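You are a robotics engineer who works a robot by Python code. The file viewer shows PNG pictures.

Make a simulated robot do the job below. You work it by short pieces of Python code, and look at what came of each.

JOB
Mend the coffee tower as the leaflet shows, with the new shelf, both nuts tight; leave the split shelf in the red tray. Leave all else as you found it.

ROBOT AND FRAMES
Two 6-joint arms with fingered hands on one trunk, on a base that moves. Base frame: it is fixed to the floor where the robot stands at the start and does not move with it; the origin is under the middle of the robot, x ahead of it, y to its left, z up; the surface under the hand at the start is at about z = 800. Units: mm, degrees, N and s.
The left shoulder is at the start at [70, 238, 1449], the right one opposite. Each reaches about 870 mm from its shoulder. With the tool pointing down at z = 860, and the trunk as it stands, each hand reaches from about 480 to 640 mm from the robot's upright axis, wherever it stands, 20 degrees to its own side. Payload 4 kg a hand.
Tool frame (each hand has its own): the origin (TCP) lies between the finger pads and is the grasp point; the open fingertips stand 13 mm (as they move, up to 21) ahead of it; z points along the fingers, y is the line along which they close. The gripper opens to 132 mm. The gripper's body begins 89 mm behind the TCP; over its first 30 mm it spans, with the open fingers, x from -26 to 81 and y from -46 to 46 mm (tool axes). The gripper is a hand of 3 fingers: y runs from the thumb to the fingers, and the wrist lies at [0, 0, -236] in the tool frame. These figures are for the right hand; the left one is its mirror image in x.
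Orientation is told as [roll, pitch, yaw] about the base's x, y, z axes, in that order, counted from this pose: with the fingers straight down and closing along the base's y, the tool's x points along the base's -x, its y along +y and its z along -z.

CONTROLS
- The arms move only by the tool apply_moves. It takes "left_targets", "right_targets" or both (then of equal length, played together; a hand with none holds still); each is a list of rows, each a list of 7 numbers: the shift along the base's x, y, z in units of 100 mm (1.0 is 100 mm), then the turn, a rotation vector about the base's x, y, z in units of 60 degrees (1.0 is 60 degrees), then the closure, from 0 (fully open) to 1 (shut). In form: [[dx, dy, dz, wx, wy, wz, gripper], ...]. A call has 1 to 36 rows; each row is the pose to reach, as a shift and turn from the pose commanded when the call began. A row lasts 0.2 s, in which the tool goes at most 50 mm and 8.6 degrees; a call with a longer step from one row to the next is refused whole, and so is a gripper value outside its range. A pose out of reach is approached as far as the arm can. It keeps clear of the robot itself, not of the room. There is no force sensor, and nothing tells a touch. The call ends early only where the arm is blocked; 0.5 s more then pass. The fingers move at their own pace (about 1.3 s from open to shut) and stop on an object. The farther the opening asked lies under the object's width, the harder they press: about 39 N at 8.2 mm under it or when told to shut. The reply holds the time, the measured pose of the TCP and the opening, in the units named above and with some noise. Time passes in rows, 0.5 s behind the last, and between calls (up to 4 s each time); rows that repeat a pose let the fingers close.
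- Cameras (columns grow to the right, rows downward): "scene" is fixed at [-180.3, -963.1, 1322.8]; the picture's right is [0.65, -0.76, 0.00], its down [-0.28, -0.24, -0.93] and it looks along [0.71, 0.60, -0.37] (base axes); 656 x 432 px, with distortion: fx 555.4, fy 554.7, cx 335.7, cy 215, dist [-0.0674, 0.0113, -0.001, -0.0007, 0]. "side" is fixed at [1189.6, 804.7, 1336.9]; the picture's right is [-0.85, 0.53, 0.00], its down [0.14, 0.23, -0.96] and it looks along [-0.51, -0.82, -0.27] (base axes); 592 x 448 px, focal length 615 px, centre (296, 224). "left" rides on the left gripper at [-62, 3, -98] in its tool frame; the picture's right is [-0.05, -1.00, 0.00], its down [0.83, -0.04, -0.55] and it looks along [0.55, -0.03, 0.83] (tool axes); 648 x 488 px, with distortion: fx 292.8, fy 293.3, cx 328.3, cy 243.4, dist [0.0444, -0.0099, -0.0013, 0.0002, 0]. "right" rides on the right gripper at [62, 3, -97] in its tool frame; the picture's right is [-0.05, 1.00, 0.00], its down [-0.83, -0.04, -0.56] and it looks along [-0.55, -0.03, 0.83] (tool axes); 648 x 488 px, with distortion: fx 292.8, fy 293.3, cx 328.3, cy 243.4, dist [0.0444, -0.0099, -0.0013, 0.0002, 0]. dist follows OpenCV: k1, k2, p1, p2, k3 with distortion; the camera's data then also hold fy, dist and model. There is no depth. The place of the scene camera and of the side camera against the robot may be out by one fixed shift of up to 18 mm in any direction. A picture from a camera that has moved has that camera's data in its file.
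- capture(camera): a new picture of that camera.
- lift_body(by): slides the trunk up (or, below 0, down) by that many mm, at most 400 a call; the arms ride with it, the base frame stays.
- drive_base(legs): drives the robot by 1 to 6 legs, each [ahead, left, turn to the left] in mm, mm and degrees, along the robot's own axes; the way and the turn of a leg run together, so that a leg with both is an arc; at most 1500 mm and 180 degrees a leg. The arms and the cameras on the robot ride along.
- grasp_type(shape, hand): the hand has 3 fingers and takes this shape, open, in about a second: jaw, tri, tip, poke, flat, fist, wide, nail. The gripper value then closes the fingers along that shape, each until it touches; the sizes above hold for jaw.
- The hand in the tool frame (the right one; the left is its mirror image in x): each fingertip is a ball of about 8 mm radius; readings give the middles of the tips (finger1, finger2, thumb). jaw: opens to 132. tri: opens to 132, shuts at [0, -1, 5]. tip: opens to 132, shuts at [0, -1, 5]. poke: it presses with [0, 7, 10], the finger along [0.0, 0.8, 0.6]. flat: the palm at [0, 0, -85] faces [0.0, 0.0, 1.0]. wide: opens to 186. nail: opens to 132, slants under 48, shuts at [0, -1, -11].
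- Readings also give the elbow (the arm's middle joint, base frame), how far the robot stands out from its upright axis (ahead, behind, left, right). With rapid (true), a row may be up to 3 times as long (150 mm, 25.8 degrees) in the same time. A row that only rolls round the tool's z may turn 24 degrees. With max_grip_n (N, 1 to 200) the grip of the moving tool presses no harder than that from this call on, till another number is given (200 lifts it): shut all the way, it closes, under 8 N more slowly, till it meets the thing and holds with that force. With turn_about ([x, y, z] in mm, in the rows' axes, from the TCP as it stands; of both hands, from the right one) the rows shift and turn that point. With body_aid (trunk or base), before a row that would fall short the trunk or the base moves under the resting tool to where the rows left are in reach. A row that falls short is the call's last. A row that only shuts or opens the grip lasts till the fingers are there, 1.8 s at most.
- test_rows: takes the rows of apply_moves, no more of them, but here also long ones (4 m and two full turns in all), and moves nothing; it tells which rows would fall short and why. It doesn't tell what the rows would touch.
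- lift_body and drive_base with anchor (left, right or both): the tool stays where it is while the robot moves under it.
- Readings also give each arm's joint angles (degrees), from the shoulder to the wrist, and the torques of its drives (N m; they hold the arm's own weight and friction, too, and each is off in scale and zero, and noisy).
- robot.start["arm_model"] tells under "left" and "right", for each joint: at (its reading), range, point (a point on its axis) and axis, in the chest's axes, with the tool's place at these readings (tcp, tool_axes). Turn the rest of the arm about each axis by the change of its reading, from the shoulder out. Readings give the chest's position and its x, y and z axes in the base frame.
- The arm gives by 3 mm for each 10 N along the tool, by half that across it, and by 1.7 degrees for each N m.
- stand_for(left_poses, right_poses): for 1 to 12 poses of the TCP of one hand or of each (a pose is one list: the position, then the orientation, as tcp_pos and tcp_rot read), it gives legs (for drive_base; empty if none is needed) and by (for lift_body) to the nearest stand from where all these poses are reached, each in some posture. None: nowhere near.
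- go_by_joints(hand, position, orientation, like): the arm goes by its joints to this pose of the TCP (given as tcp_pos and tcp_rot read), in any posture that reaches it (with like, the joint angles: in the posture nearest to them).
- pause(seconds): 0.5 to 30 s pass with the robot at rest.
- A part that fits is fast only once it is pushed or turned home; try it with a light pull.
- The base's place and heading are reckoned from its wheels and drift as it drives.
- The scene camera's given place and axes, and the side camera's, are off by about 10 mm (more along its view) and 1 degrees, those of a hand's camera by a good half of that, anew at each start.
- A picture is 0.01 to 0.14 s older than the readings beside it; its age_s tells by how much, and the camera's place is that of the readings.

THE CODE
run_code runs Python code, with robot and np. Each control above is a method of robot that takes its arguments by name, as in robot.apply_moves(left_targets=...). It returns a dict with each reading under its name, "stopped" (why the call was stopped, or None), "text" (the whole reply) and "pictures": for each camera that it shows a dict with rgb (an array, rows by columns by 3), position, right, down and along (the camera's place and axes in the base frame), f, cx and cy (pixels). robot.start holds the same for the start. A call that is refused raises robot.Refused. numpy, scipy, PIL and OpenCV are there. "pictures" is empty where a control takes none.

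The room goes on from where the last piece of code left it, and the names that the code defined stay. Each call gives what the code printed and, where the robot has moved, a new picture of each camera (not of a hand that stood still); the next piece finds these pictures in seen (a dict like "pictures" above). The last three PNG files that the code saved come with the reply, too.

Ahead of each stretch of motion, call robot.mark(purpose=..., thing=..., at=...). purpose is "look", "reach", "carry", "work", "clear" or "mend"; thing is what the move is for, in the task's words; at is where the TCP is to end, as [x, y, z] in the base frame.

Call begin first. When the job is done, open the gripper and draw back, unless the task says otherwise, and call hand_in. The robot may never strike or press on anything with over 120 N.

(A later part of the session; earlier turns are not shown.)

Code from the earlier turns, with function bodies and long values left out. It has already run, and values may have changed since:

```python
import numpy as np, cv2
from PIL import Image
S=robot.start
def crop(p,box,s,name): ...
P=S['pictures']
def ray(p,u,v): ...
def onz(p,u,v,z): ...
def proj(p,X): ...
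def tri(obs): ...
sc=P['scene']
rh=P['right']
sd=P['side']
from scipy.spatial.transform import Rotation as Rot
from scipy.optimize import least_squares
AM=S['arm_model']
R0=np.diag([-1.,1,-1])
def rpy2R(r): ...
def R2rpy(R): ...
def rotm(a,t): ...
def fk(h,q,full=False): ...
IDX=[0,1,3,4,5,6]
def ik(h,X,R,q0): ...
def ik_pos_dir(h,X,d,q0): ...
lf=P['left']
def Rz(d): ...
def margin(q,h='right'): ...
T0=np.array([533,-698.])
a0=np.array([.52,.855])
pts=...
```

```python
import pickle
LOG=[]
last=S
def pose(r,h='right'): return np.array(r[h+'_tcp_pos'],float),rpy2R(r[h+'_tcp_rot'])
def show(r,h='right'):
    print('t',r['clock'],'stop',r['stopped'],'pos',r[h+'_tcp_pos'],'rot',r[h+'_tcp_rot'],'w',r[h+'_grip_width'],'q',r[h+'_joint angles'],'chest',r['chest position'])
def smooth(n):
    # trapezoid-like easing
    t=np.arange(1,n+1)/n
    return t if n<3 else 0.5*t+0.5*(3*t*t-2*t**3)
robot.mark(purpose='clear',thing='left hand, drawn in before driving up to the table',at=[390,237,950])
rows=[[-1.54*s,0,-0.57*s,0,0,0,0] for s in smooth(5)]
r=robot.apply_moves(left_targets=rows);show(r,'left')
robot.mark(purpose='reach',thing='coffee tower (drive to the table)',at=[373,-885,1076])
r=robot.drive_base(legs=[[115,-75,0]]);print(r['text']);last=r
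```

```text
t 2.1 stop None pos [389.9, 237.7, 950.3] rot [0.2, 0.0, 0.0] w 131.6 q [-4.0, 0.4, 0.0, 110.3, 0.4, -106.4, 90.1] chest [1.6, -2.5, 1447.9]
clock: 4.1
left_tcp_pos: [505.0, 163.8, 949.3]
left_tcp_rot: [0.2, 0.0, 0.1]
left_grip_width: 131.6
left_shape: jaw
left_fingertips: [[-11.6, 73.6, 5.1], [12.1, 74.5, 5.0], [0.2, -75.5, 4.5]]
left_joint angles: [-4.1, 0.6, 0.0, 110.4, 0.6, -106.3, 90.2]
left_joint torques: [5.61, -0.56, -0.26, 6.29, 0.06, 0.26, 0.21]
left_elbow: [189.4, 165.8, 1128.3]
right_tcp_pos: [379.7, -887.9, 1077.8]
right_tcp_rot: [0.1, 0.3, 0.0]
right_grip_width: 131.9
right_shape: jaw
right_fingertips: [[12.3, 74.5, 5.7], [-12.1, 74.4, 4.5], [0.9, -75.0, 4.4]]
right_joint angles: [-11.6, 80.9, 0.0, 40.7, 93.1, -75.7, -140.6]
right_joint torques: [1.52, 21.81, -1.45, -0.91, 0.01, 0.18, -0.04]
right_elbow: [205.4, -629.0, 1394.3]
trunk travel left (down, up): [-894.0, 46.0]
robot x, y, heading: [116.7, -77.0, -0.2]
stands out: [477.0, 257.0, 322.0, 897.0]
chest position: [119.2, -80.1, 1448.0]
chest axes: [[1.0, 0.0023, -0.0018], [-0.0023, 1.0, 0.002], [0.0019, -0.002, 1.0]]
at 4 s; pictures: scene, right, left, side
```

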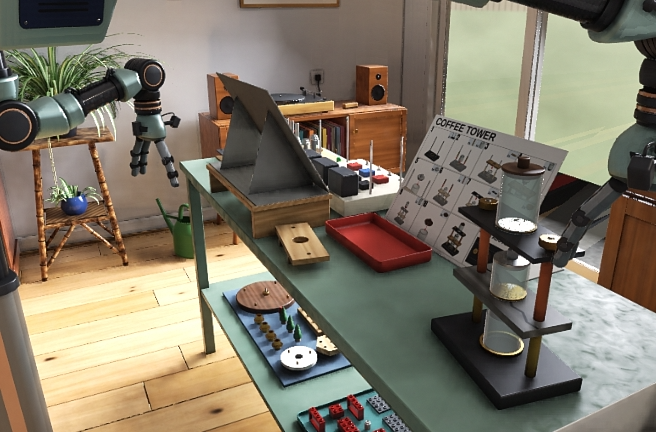

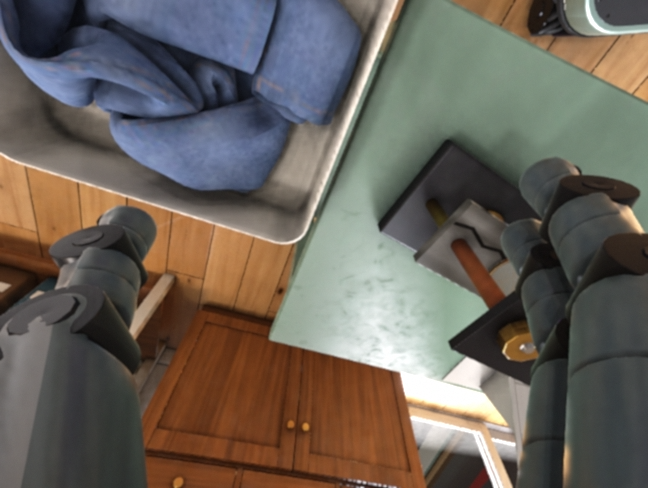

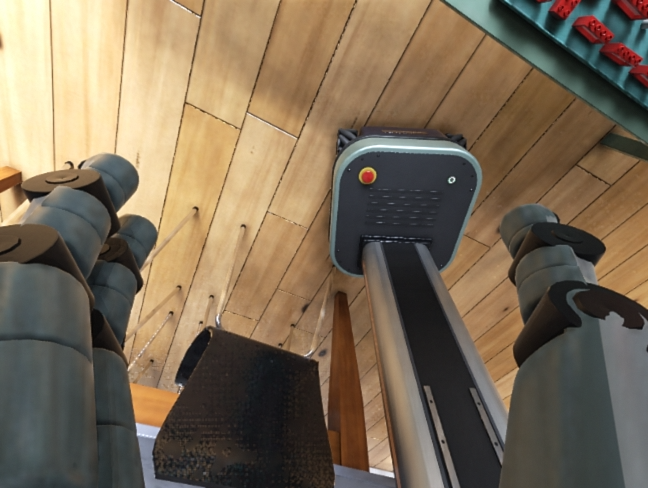

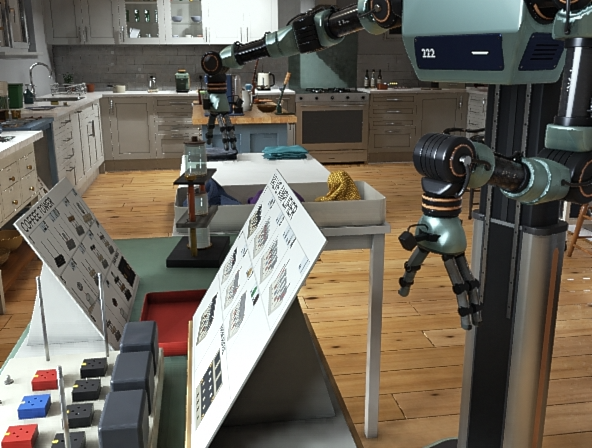

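```python
def cap(cam,n=4):
    ps=[robot.capture(camera=cam) for _ in range(n)]
    ps=[p['pictures'][cam] for p in ps]
    p=dict(ps[0]);p['rgb']=np.mean([q['rgb'].astype(float) for q in ps],0).round().astype(np.uint8)
    for k in('position','right','down','along'): p[k]=np.mean([q[k] for q in ps],0)
    return p
sc1=cap('scene',6);rh1=cap('right',3);sd1=cap('side',4)
print(rh1['position'])
crop(sc1,(420,140,600,420),5,'a.png')
src=np.float32([[436.5,114.5],[567,152],[512,297],[385,216]])
H=cv2.getPerspectiveTransform(src,np.float32([[0,0],[1300,0],[1300,1050],[0,1050]]))
Image.fromarray(cv2.warpPerspective(sc1['rgb'],H,(1300,1100),flags=cv2.INTER_CUBIC)).save('b.png')
src=np.float32([[14,223],[66,177],[139,277],[113,350]])
H=cv2.getPerspectiveTransform(src,np.float32([[0,0],[1300,0],[1300,1050],[0,1050]]))
Image.fromarray(cv2.warpPerspective(sd1['rgb'],H,(1300,1100),flags=cv2.INTER_CUBIC)).save('c.png')
```

```text
[ 317.3 -883.4 1174.6]
at 4 s; pictures: a.png, b.png, c.png
```

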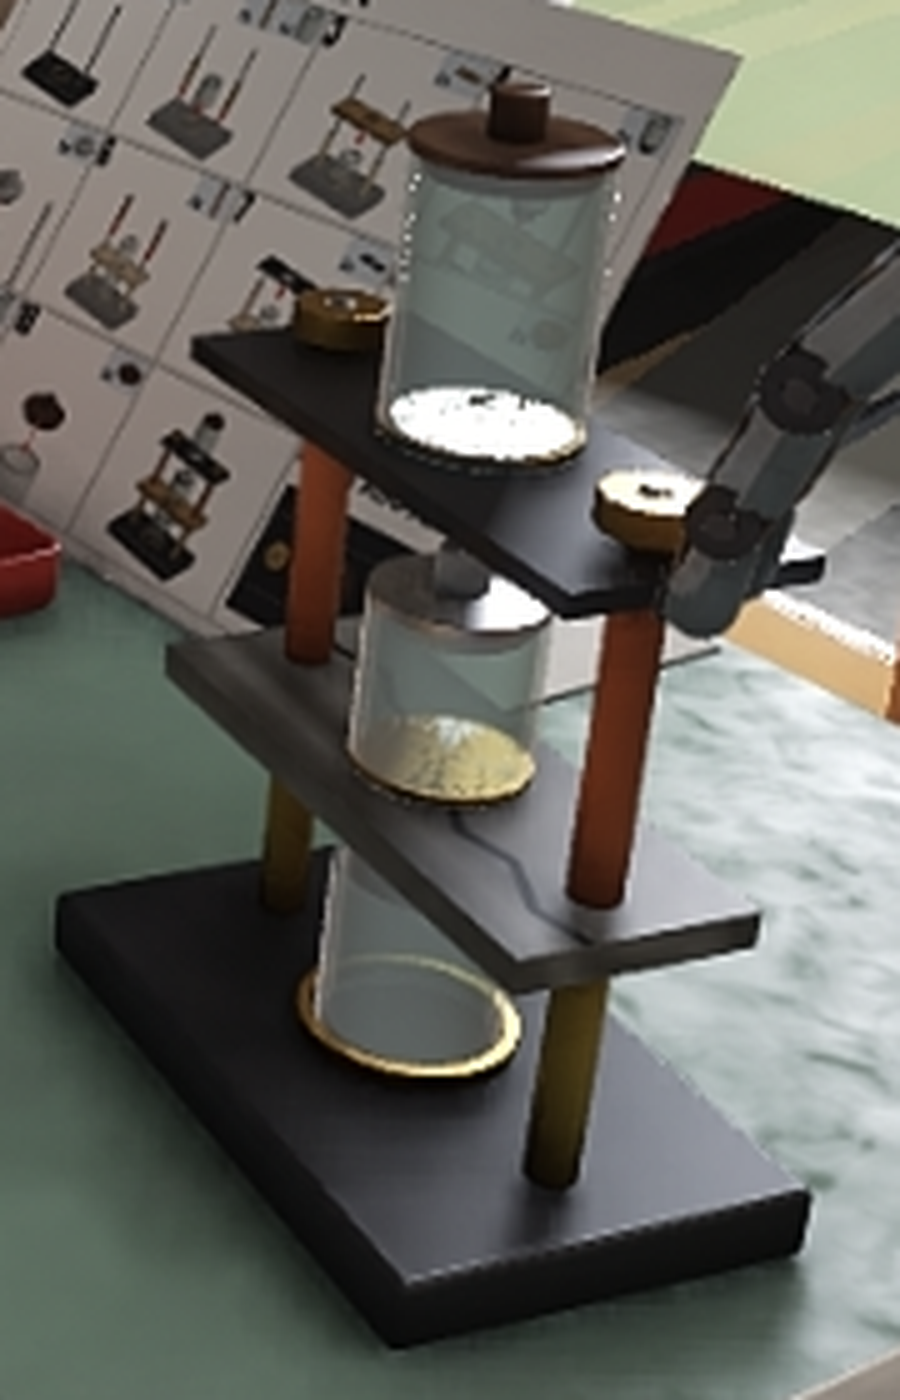

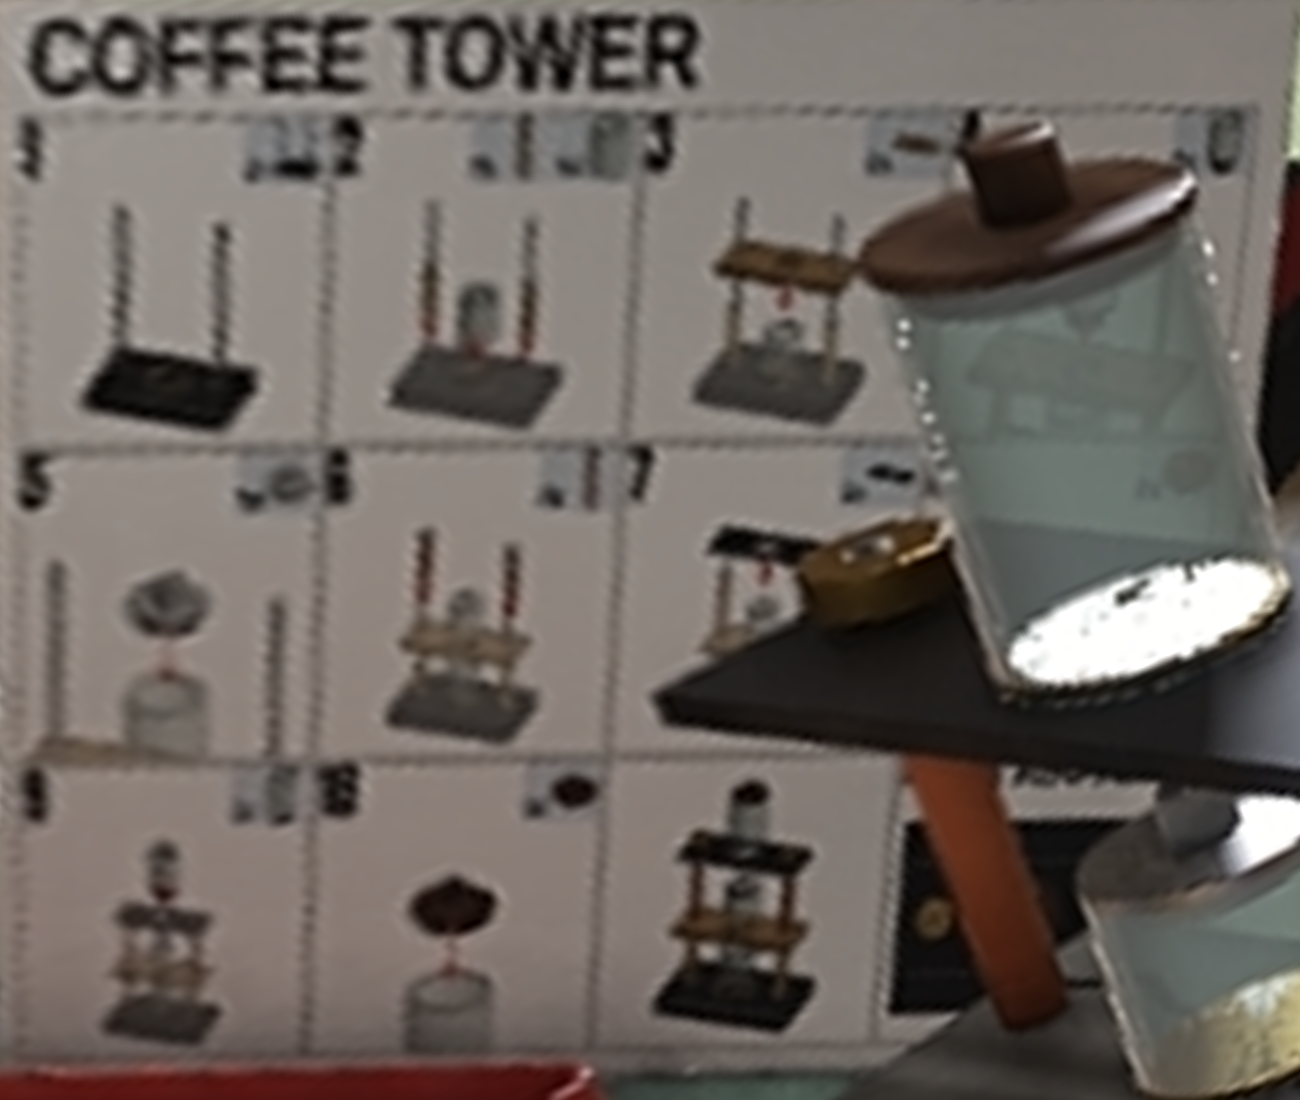

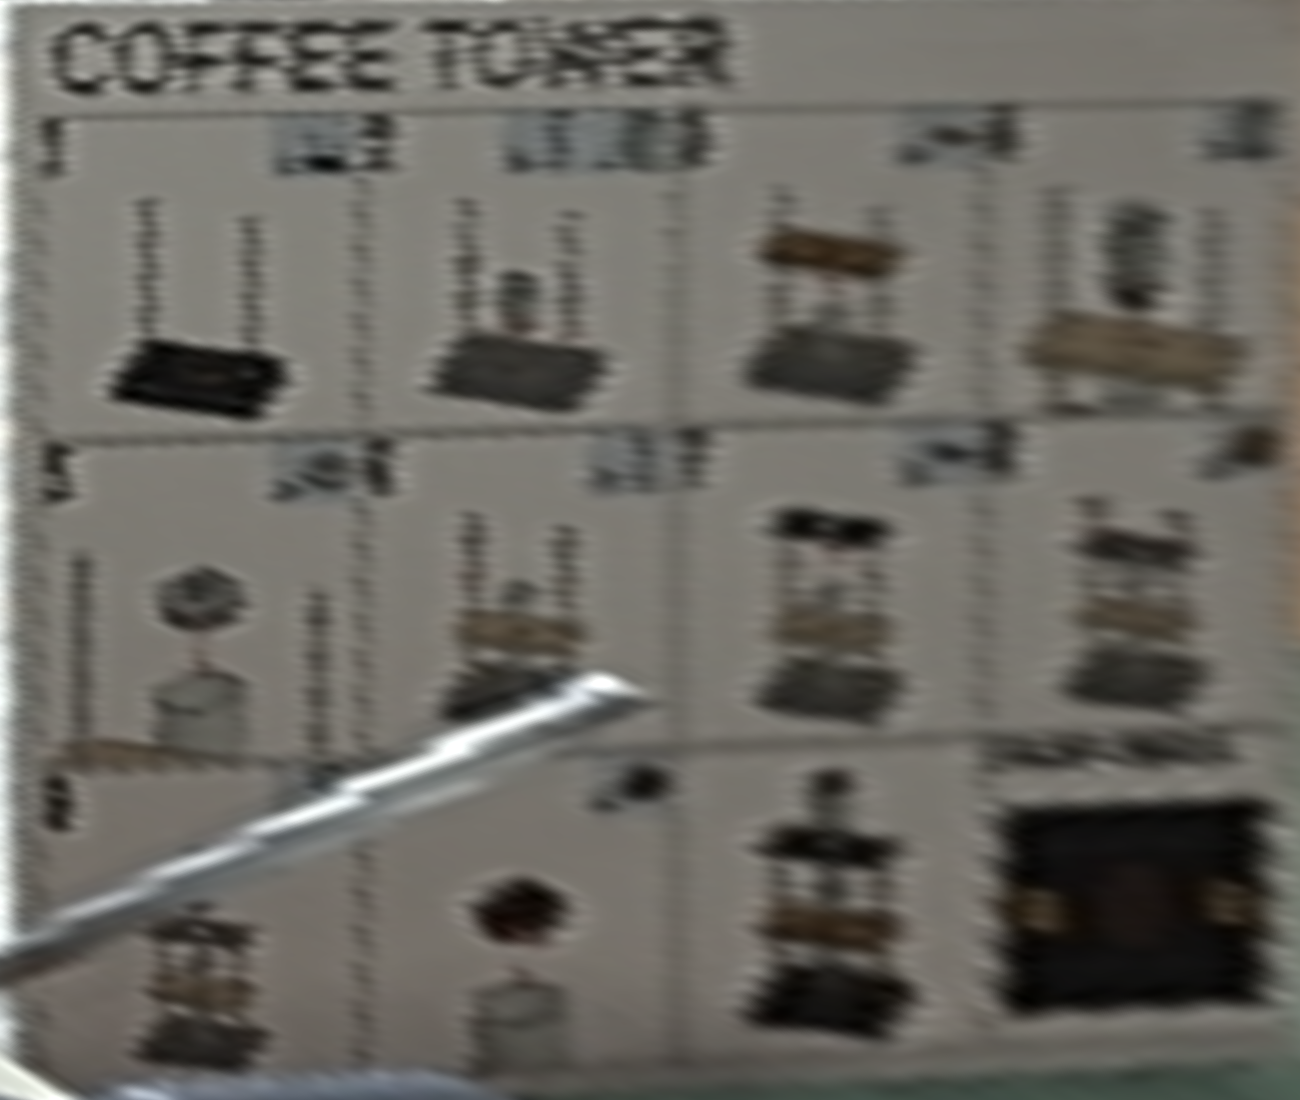

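```python
from scipy.spatial.transform import Slerp
CMD={'p':np.array(last['right_tcp_pos'],float),'R':rpy2R(last['right_tcp_rot']),'g':0.0}
def meas(n=4):
    rs=[robot.capture(camera='side') for _ in range(n)]
    p=np.mean([r['right_tcp_pos'] for r in rs],0)
    R=Rot.from_matrix([rpy2R(r['right_tcp_rot']) for r in rs]).mean().as_matrix()
    return p,R,rs[-1]
print(robot.capture(camera='side').keys())
def Ryaw(y): return Rz(y)@R0
def yaw_of(R): return R2rpy(R)[2]
def plan(wps,vmax=42,wmax=7.5,ease=True):
    """wps: list of (pos,R or None,grip or None[,vmax]); returns absolute poses per row"""
    P=[CMD['p']];Rs=[CMD['R']];G=[CMD['g']];V=[]
    for w in wps:
        P.append(np.array(w[0],float));Rs.append(Rs[-1] if w[1] is None else w[1]);G.append(G[-1] if w[2] is None else w[2]);V.append(w[3] if len(w)>3 else vmax)
    T=[0]
    for i in range(len(wps)):
        rv=np.degrees(Rot.from_matrix(Rs[i+1]@Rs[i].T).magnitude())
        T.append(T[-1]+max(np.linalg.norm(P[i+1]-P[i])/V[i],rv/wmax,abs(G[i+1]-G[i])*5,1e-3))
    T=np.array(T);tot=T[-1]
    if ease and tot>1.5:
        n=int(np.ceil(tot+1));w=np.ones(n);w[0]=w[-1]=.5;ts=np.cumsum(w)/w.sum()*tot
    else:
        n=max(1,int(np.ceil(tot)));ts=np.arange(1,n+1)/n*tot
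    ts=np.minimum(ts,tot)
    sl=Slerp(T,Rot.from_matrix(np.array(Rs)));P=np.array(P)
    return [(np.array([np.interp(t,T,P[:,k]) for k in range(3)]),sl(t).as_matrix(),float(np.interp(t,T,G))) for t in ts]
def torows(ps):
    rows=[];prev=np.zeros(3)
    for p,R,g in ps:
        rv=Rot.from_matrix(R@CMD['R'].T).as_rotvec();a=np.linalg.norm(rv)
        if a>1e-9:
            c=[rv/a*(a+2*np.pi*k) for k in(-1,0,1)];rv=min(c,key=lambda v:np.linalg.norm(v-prev))
        prev=rv
        rows.append([*((p-CMD['p'])/100).tolist(),*(np.degrees(rv)/60).tolist(),float(np.clip(g,0,1))])
    return rows
def play(ps,**kw):
    global last
    r=robot.apply_moves(right_targets=torows(ps),**kw);last=r
    CMD['p'],CMD['R'],CMD['g']=ps[-1][0].copy(),ps[-1][1].copy(),ps[-1][2]
    show(r);p,R=pose(r)
    print('   err',p-CMD['p'],np.degrees(Rot.from_matrix(R@CMD['R'].T).as_rotvec()))
    if r['stopped']: print(r['text'])
    return r
def go(wps,vmax=42,wmax=7.5,**kw): return play(plan(wps,vmax,wmax),**kw)
def test(wps,vmax=42,wmax=7.5):
    r=robot.test_rows(right_targets=torows(plan(wps,vmax,wmax)));print(r['text'] if isinstance(r,dict) else r)
def chest(r=None):
    r=r or last
    return np.array(r['chest position'],float),np.array(r['chest axes'],float).T
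def sim(ps,dz=0,q=None,every=1):
    c,A=chest();c=c+[0,0,dz];q=np.array(last['right_joint angles']) if q is None else q
    for i,(p,R,g) in enumerate(ps):
        q,e=ik('right',A.T@(p-c),A.T@R,q)
        if i%every==0 or i==len(ps)-1 or e>1: print(i,p,round(yaw_of(R)),q[IDX],round(e,1))
    return q
CMD['p']=CMD['p']+[0,0,40]
sim(plan([((455,-795,1120),Ryaw(22),0),((533,-698,1090),Ryaw(25),0)]),dz=40)
CMD['p']=CMD['p']-[0,0,40]
```

```text
dict_keys(['stopped', 'text', 'taken', 'pictures'])
0 [ 392.5 -872.1 1118.2] 4 [ -16.9   83.    45.8   97.   -73.4 -139.8] 0.0
1 [ 418.1 -840.5 1118.9] 11 [ -29.8   90.    54.4  108.4  -66.6 -140.6] 3.1
2 [ 443.7 -809.  1119.7] 19 [ -27.2   90.    61.4  103.8  -66.9 -140. ] 4.7
3 [ 469.2 -777.3 1114.5] 23 [ -26.    90.    68.8  100.   -65.9 -135.8] 0.1
4 [ 494.7 -745.6 1104.7] 24 [ -44.9  104.6   72.2  119.4  -51.8 -135.5] 0.0
5 [ 520.2 -713.9 1094.9] 25 [ -52.9  113.1   74.4  128.5  -45.2 -134.8] 0.0
6 [ 533. -698. 1090.] 25 [ -56.1  117.1   75.1  132.7  -42.6 -134.7] 0.0
at 4 s; pictures: none, as the robot has not moved
```

```python
CMD['p']=CMD['p']+[0,0,44]
for wp in [(475,-810,1105),(480,-795,1100),(490,-810,1120)]:
    print(wp);sim(plan([(wp,Ryaw(30),0),((533,-698,1090),Ryaw(40),0)]),dz=44)
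CMD['p']=CMD['p']-[0,0,44]
for n,(u,v) in dict(knob=(524.3,157.5),lid=(523.5,168.5),tankb=(516.5,225.5),nutL=(488.5,200.5),nutR=(551,238.3)).items():
    o,d=ray(sc1,u,v)
    c={'nutL':T0+75*a0,'nutR':T0-75*a0}.get(n,T0)
    t=(c-o[:2])@d[:2]/(d[:2]@d[:2]);print(n,o+t*d)
```

```text
(475, -810, 1105)
0 [ 390.2 -879.4 1120. ] 3 [  -6.9   78.9   41.8   87.6  -77.4 -141.7] 0.0
1 [ 411.1 -862.3 1116.3] 10 [  -6.6   78.3   46.5   85.9  -77.4 -143.4] 0.0
2 [ 432.  -845.2 1112.6] 16 [  -3.5   76.4   50.1   81.7  -78.8 -145.8] 0.0
3 [ 452.9 -828.1 1108.9] 23 [   0.8   73.7   52.8   76.3  -80.9 -148.9] 0.0
4 [ 473.8 -811.  1105.2] 30 [   5.4   70.4   54.8   70.7  -83.3 -152.7] 0.0
5 [ 490.9 -779.3 1100.9] 33 [   3.    69.8   62.    70.7  -83.4 -149. ] 0.0
6 [ 507.7 -746.8 1096.5] 36 [   3.    67.9   67.9   68.3  -84.7 -146. ] 0.0
7 [ 524.6 -714.3 1092.2] 39 [   4.7   64.5   72.7   64.2  -87.2 -144. ] 0.0
8 [ 533. -698. 1090.] 40 [   5.9   62.4   74.6   61.8  -88.7 -143.4] 0.0
(480, -795, 1100)
0 [ 391.6 -876.9 1119.2] 4 [  -8.6   79.5   42.9   89.   -76.7 -141.2] 0.0
1 [ 415.4 -854.8 1114. ] 11 [  -9.7   79.4   49.1   88.3  -75.9 -142.1] 0.0
2 [ 439.2 -832.8 1108.9] 18 [  -6.3   77.1   53.7   83.3  -77.4 -144. ] 0.0
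3 [ 463.  -810.8 1103.7] 25 [  -1.2   73.6   57.    76.7  -80.2 -146.8] 0.0
4 [ 485.4 -785.1 1099. ] 31 [   2.2   70.4   61.    71.6  -82.5 -148.3] 0.0
5 [ 504.5 -750.3 1095.4] 35 [   2.3   68.4   67.5   69.   -84.  -145.4] 0.0
6 [ 523.5 -715.4 1091.8] 38 [   4.4   64.7   72.6   64.5  -86.9 -143.8] 0.0
7 [ 533. -698. 1090.] 40 [   5.9   62.4   74.6   61.8  -88.7 -143.4] 0.0
(490, -810, 1120)
0 [ 393.4 -878.2 1121.6] 4 [  -5.8   78.7   42.    86.6  -78.  -141.8] 0.0
1 [ 420.7 -858.9 1121.1] 11 [  -2.7   77.2   46.8   82.3  -79.5 -143.8] 0.0
2 [ 448.1 -839.6 1120.7] 19 [   3.1   74.1   50.1   75.7  -82.4 -147. ] 0.0
3 [ 475.4 -820.3 1120.2] 26 [   9.6   70.3   52.2   68.5  -85.9 -151.2] 0.0
4 [ 496.8 -792.3 1115.3] 32 [   9.8   68.2   57.7   66.4  -87.  -151.3] 0.0
5 [ 511.3 -754.6 1105.2] 35 [   6.2   67.3   65.8   66.7  -86.6 -147.1] 0.0
6 [ 525.8 -716.9 1095.1] 38 [   5.5   64.4   72.1   63.9  -87.7 -144.3] 0.0
7 [ 533. -698. 1090.] 40 [   5.9   62.4   74.6   61.8  -88.7 -143.4] 0.0
knob [ 531.4 -693.7 1121.4]
lid [ 531.6 -694.4 1106. ]
tankb [ 531.8 -694.8 1022.2]
nutL [ 571.  -631.5 1033.8]
nutR [ 492.5 -757.3 1033.7]
at 4 s; pictures: none, as the robot has not moved
```

```python
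robot.mark(purpose='reach',thing='water tank on top of the tower',at=[478,-795,1102])
def lift(by,**kw):
    global last
    c0=last['chest position'][2]
    r=robot.lift_body(by=by,**kw);last=r;show(r)
    if not kw: CMD['p']=CMD['p']+[0,0,by]
    print('   err',pose(r)[0]-CMD['p'],r['trunk travel left (down, up)']);return r
lift(42)
go([((478,-795,1102),Ryaw(42),0)])
rh2=cap('right',4);sc2=cap('scene',4)
Image.fromarray(rh2['rgb']).resize((1296,976),Image.LANCZOS).save('a.png')
```

```text
t 5.2 stop None pos [379.1, -886.4, 1118.9] rot [0.1, 0.2, 0.0] w 131.9 q [-11.5, 80.9, 0.0, 40.8, 92.9, -75.8, -140.5] chest [118.4, -79.2, 1489.9]
   err [-0.6  1.5 -0.9] [-936.0, 4.0]
t 7.7 stop None pos [476.0, -790.7, 1104.1] rot [0.1, -0.3, 42.1] w 131.9 q [-3.9, 74.9, 0.0, 62.3, 78.6, -79.4, -159.2] chest [117.9, -78.1, 1488.8]
   err [-2.   4.3  2.1] [ 0.3 -0.2  0.1]
at 8 s; pictures: scene, right, left, side, a.png
```

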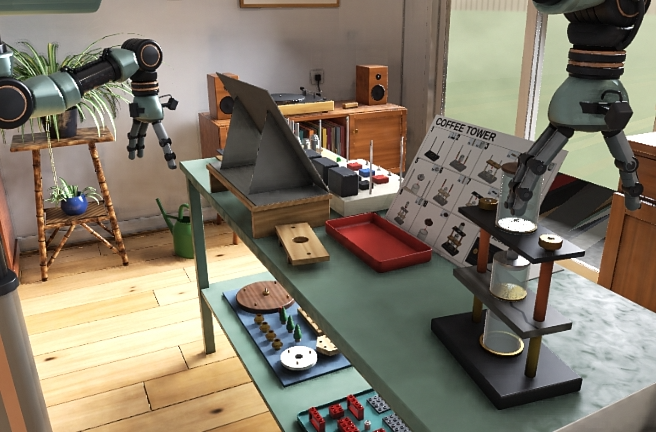

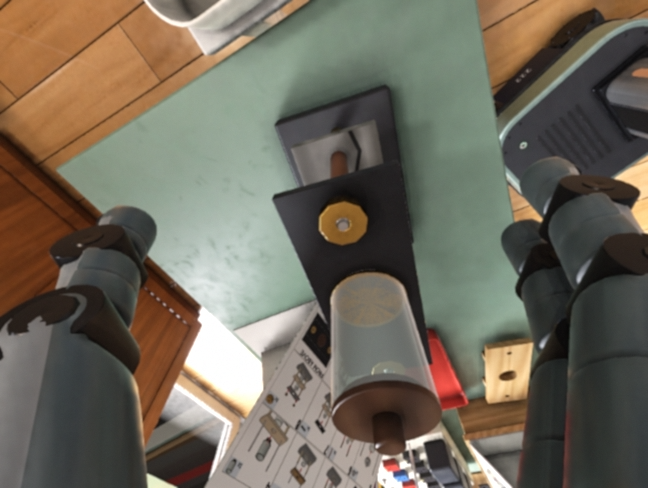

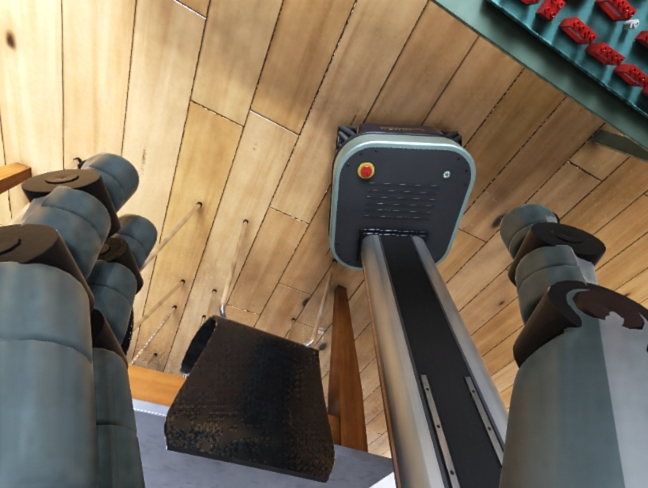

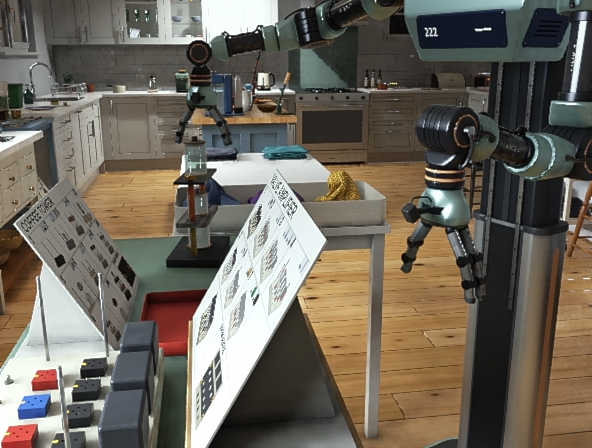

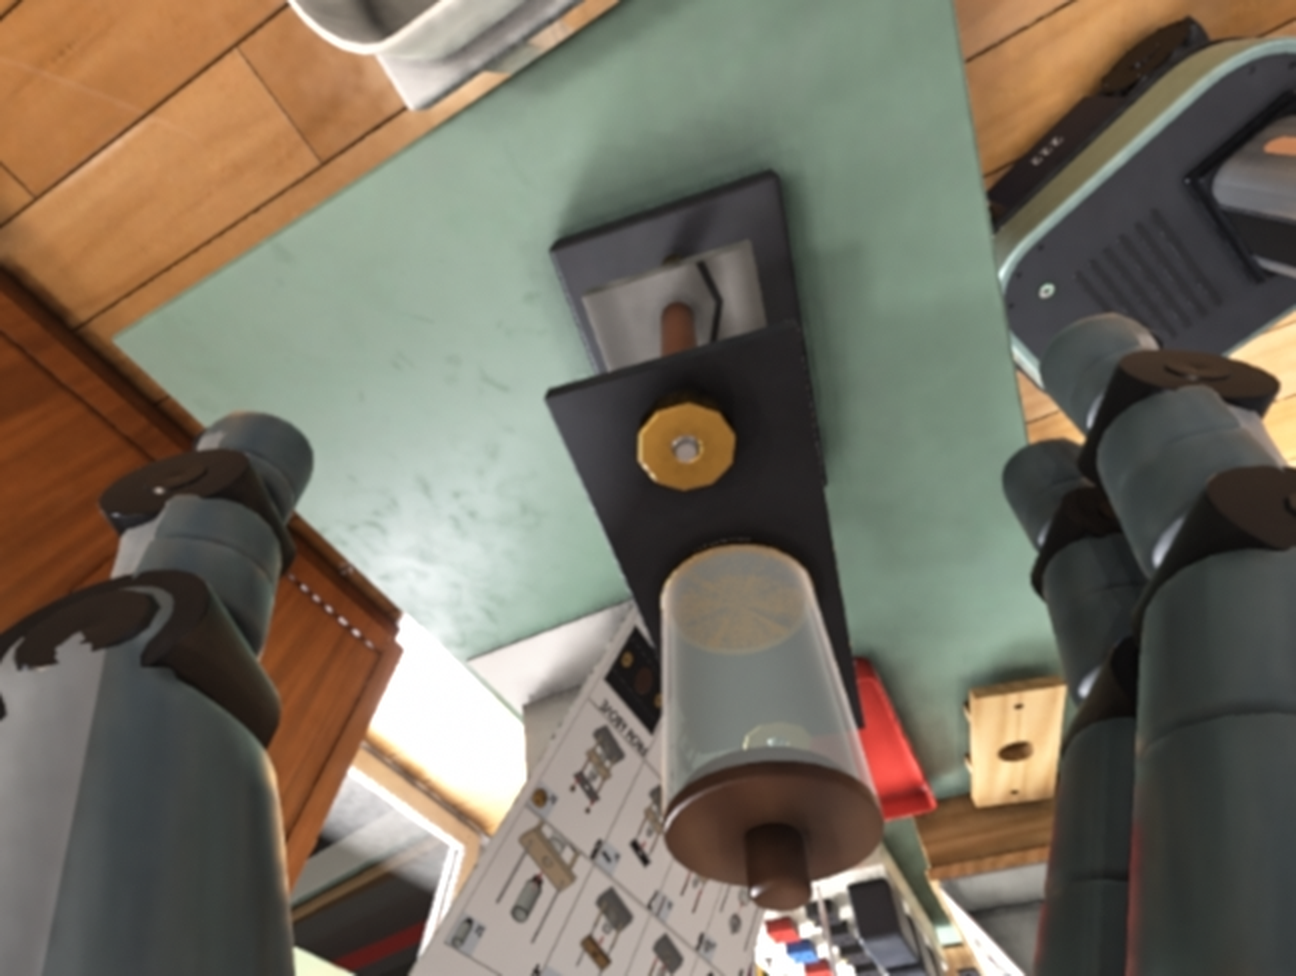

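```python
from PIL import ImageDraw
def zoom(p,box,s,name,pts=None,gain=1.0,gamma=1.0,step=10,lines=None):
    a=p['rgb'] if isinstance(p,dict) else p
    a=(np.clip((a/255.)**gamma*gain,0,1)*255).astype(np.uint8)
    im=Image.fromarray(a).crop(box);im=im.resize((im.width*s,im.height*s),Image.BICUBIC)
    d=ImageDraw.Draw(im)
    f=lambda u,v:((u-box[0]+.5)*s,(v-box[1]+.5)*s)
    for u in range(-(-box[0]//step)*step,box[2],step):
        x,_=f(u,0);d.line([x,0,x,8],fill='yellow');d.text((x+2,8),str(u),fill='yellow')
        for v in range(-(-box[1]//step)*step,box[3],step):
            x,y=f(u,v);d.ellipse([x-1,y-1,x+1,y+1],fill='cyan')
    for v in range(-(-box[1]//step)*step,box[3],step):
        _,y=f(0,v);d.line([0,y,8,y],fill='yellow');d.text((10,y-5),str(v),fill='yellow')
    if pts is not None:
        for u,v in pts:
            x,y=f(u,v);d.line([x-5,y,x+5,y],fill='red');d.line([x,y-5,x,y+5],fill='red')
    if lines is not None:
        for L in lines: d.line([f(u,v) for u,v in L],fill=(255,0,255),width=1)
    if name: im.save(name)
    return im
zoom(rh2,(260,75,420,260),7,'a.png',gamma=.7)
zoom(rh2,(310,260,470,470),6,'b.png',gamma=.7)
zoom(sc1,(420,145,600,420),5,'c.png',gamma=.7)
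```

```text
at 8 s; pictures: a.png, b.png, c.png
```

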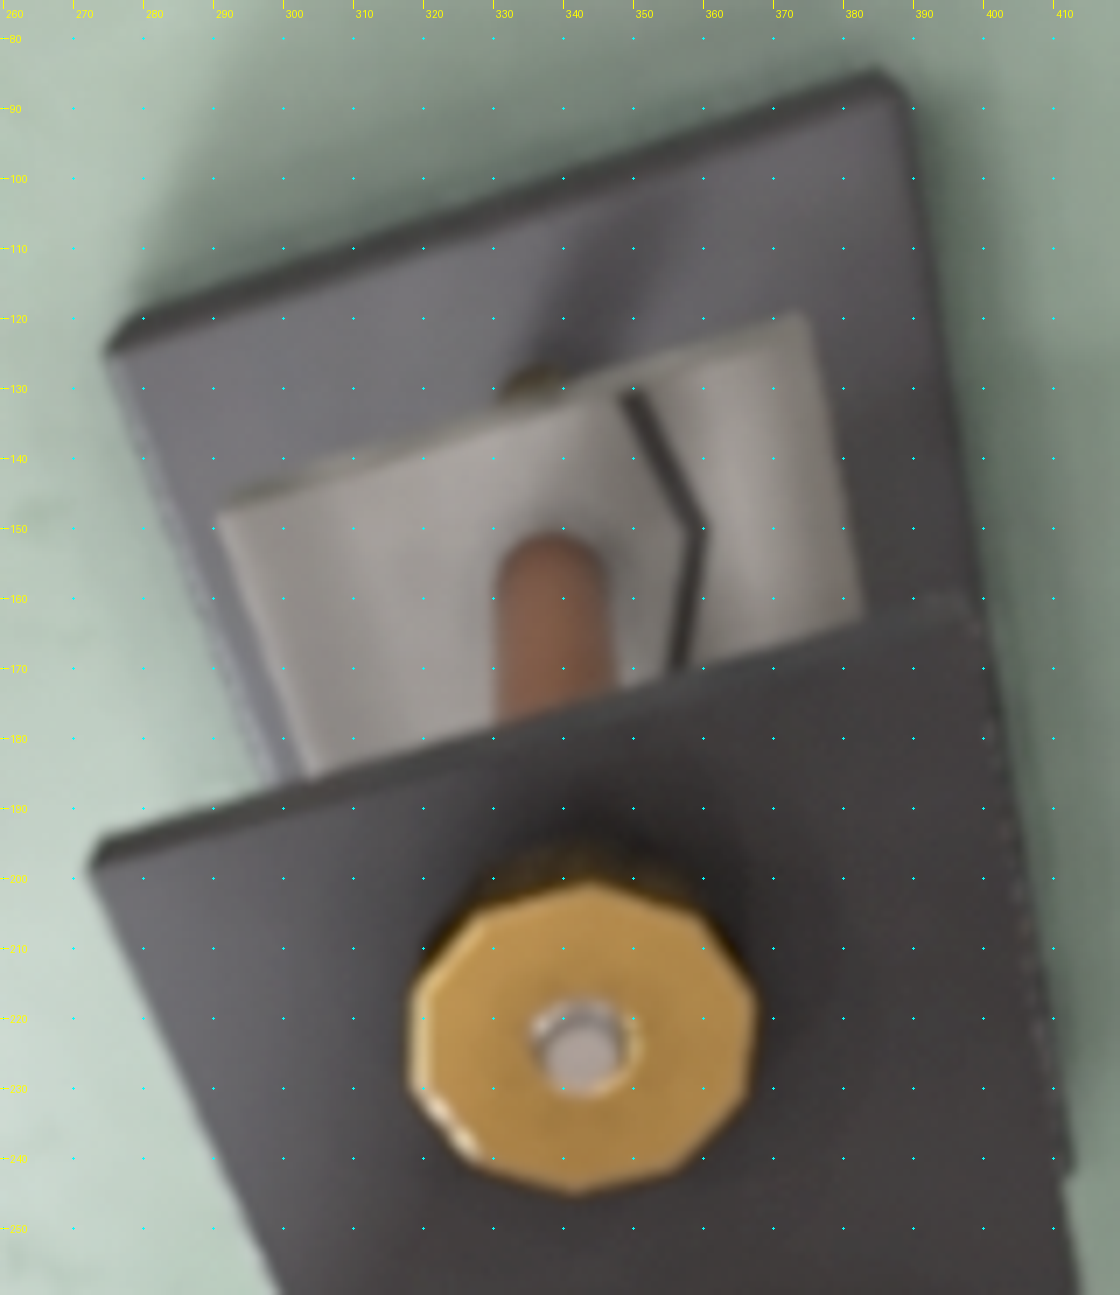

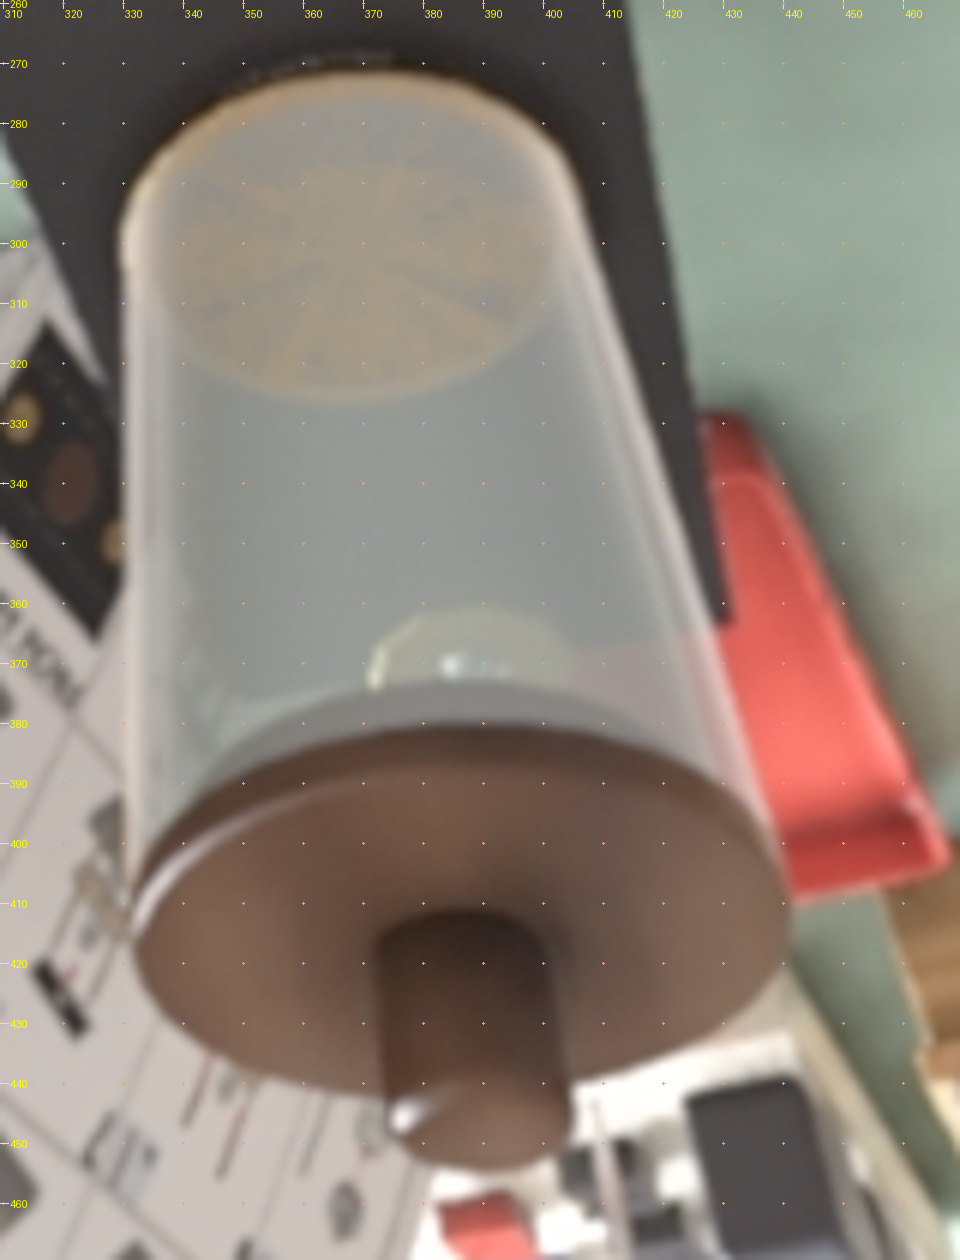

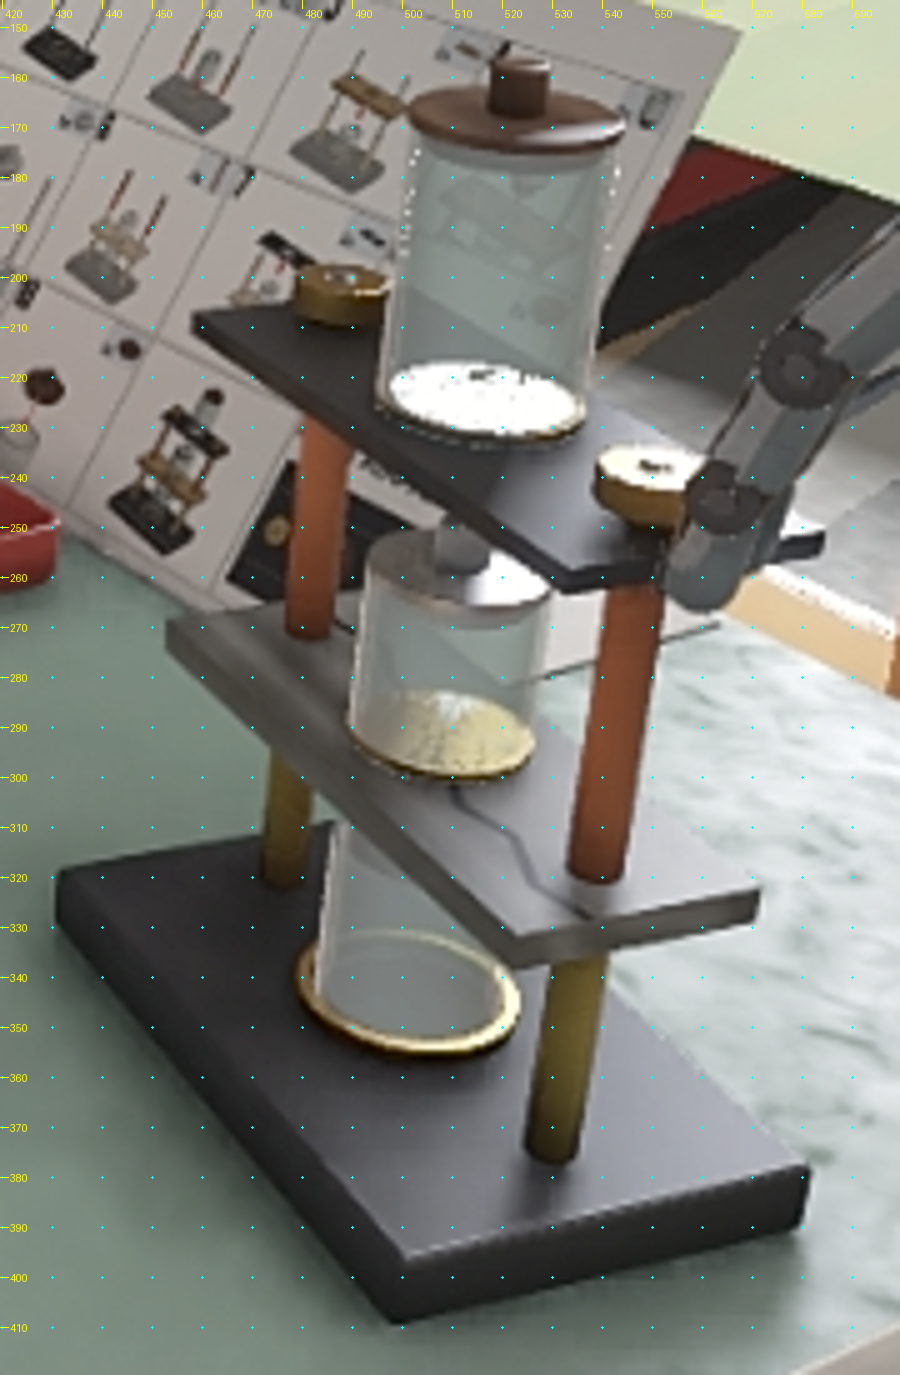

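```python
rh0=rh
zoom(rh1,(370,130,545,370),6,'a.png',gamma=.7)
zoom(rh0,(320,215,530,470),5,'b.png',gamma=.7)
zoom(rh2,(470,140,648,420),5,'c.png',gamma=.8)
```

```text
at 8 s; pictures: a.png, b.png, c.png
```

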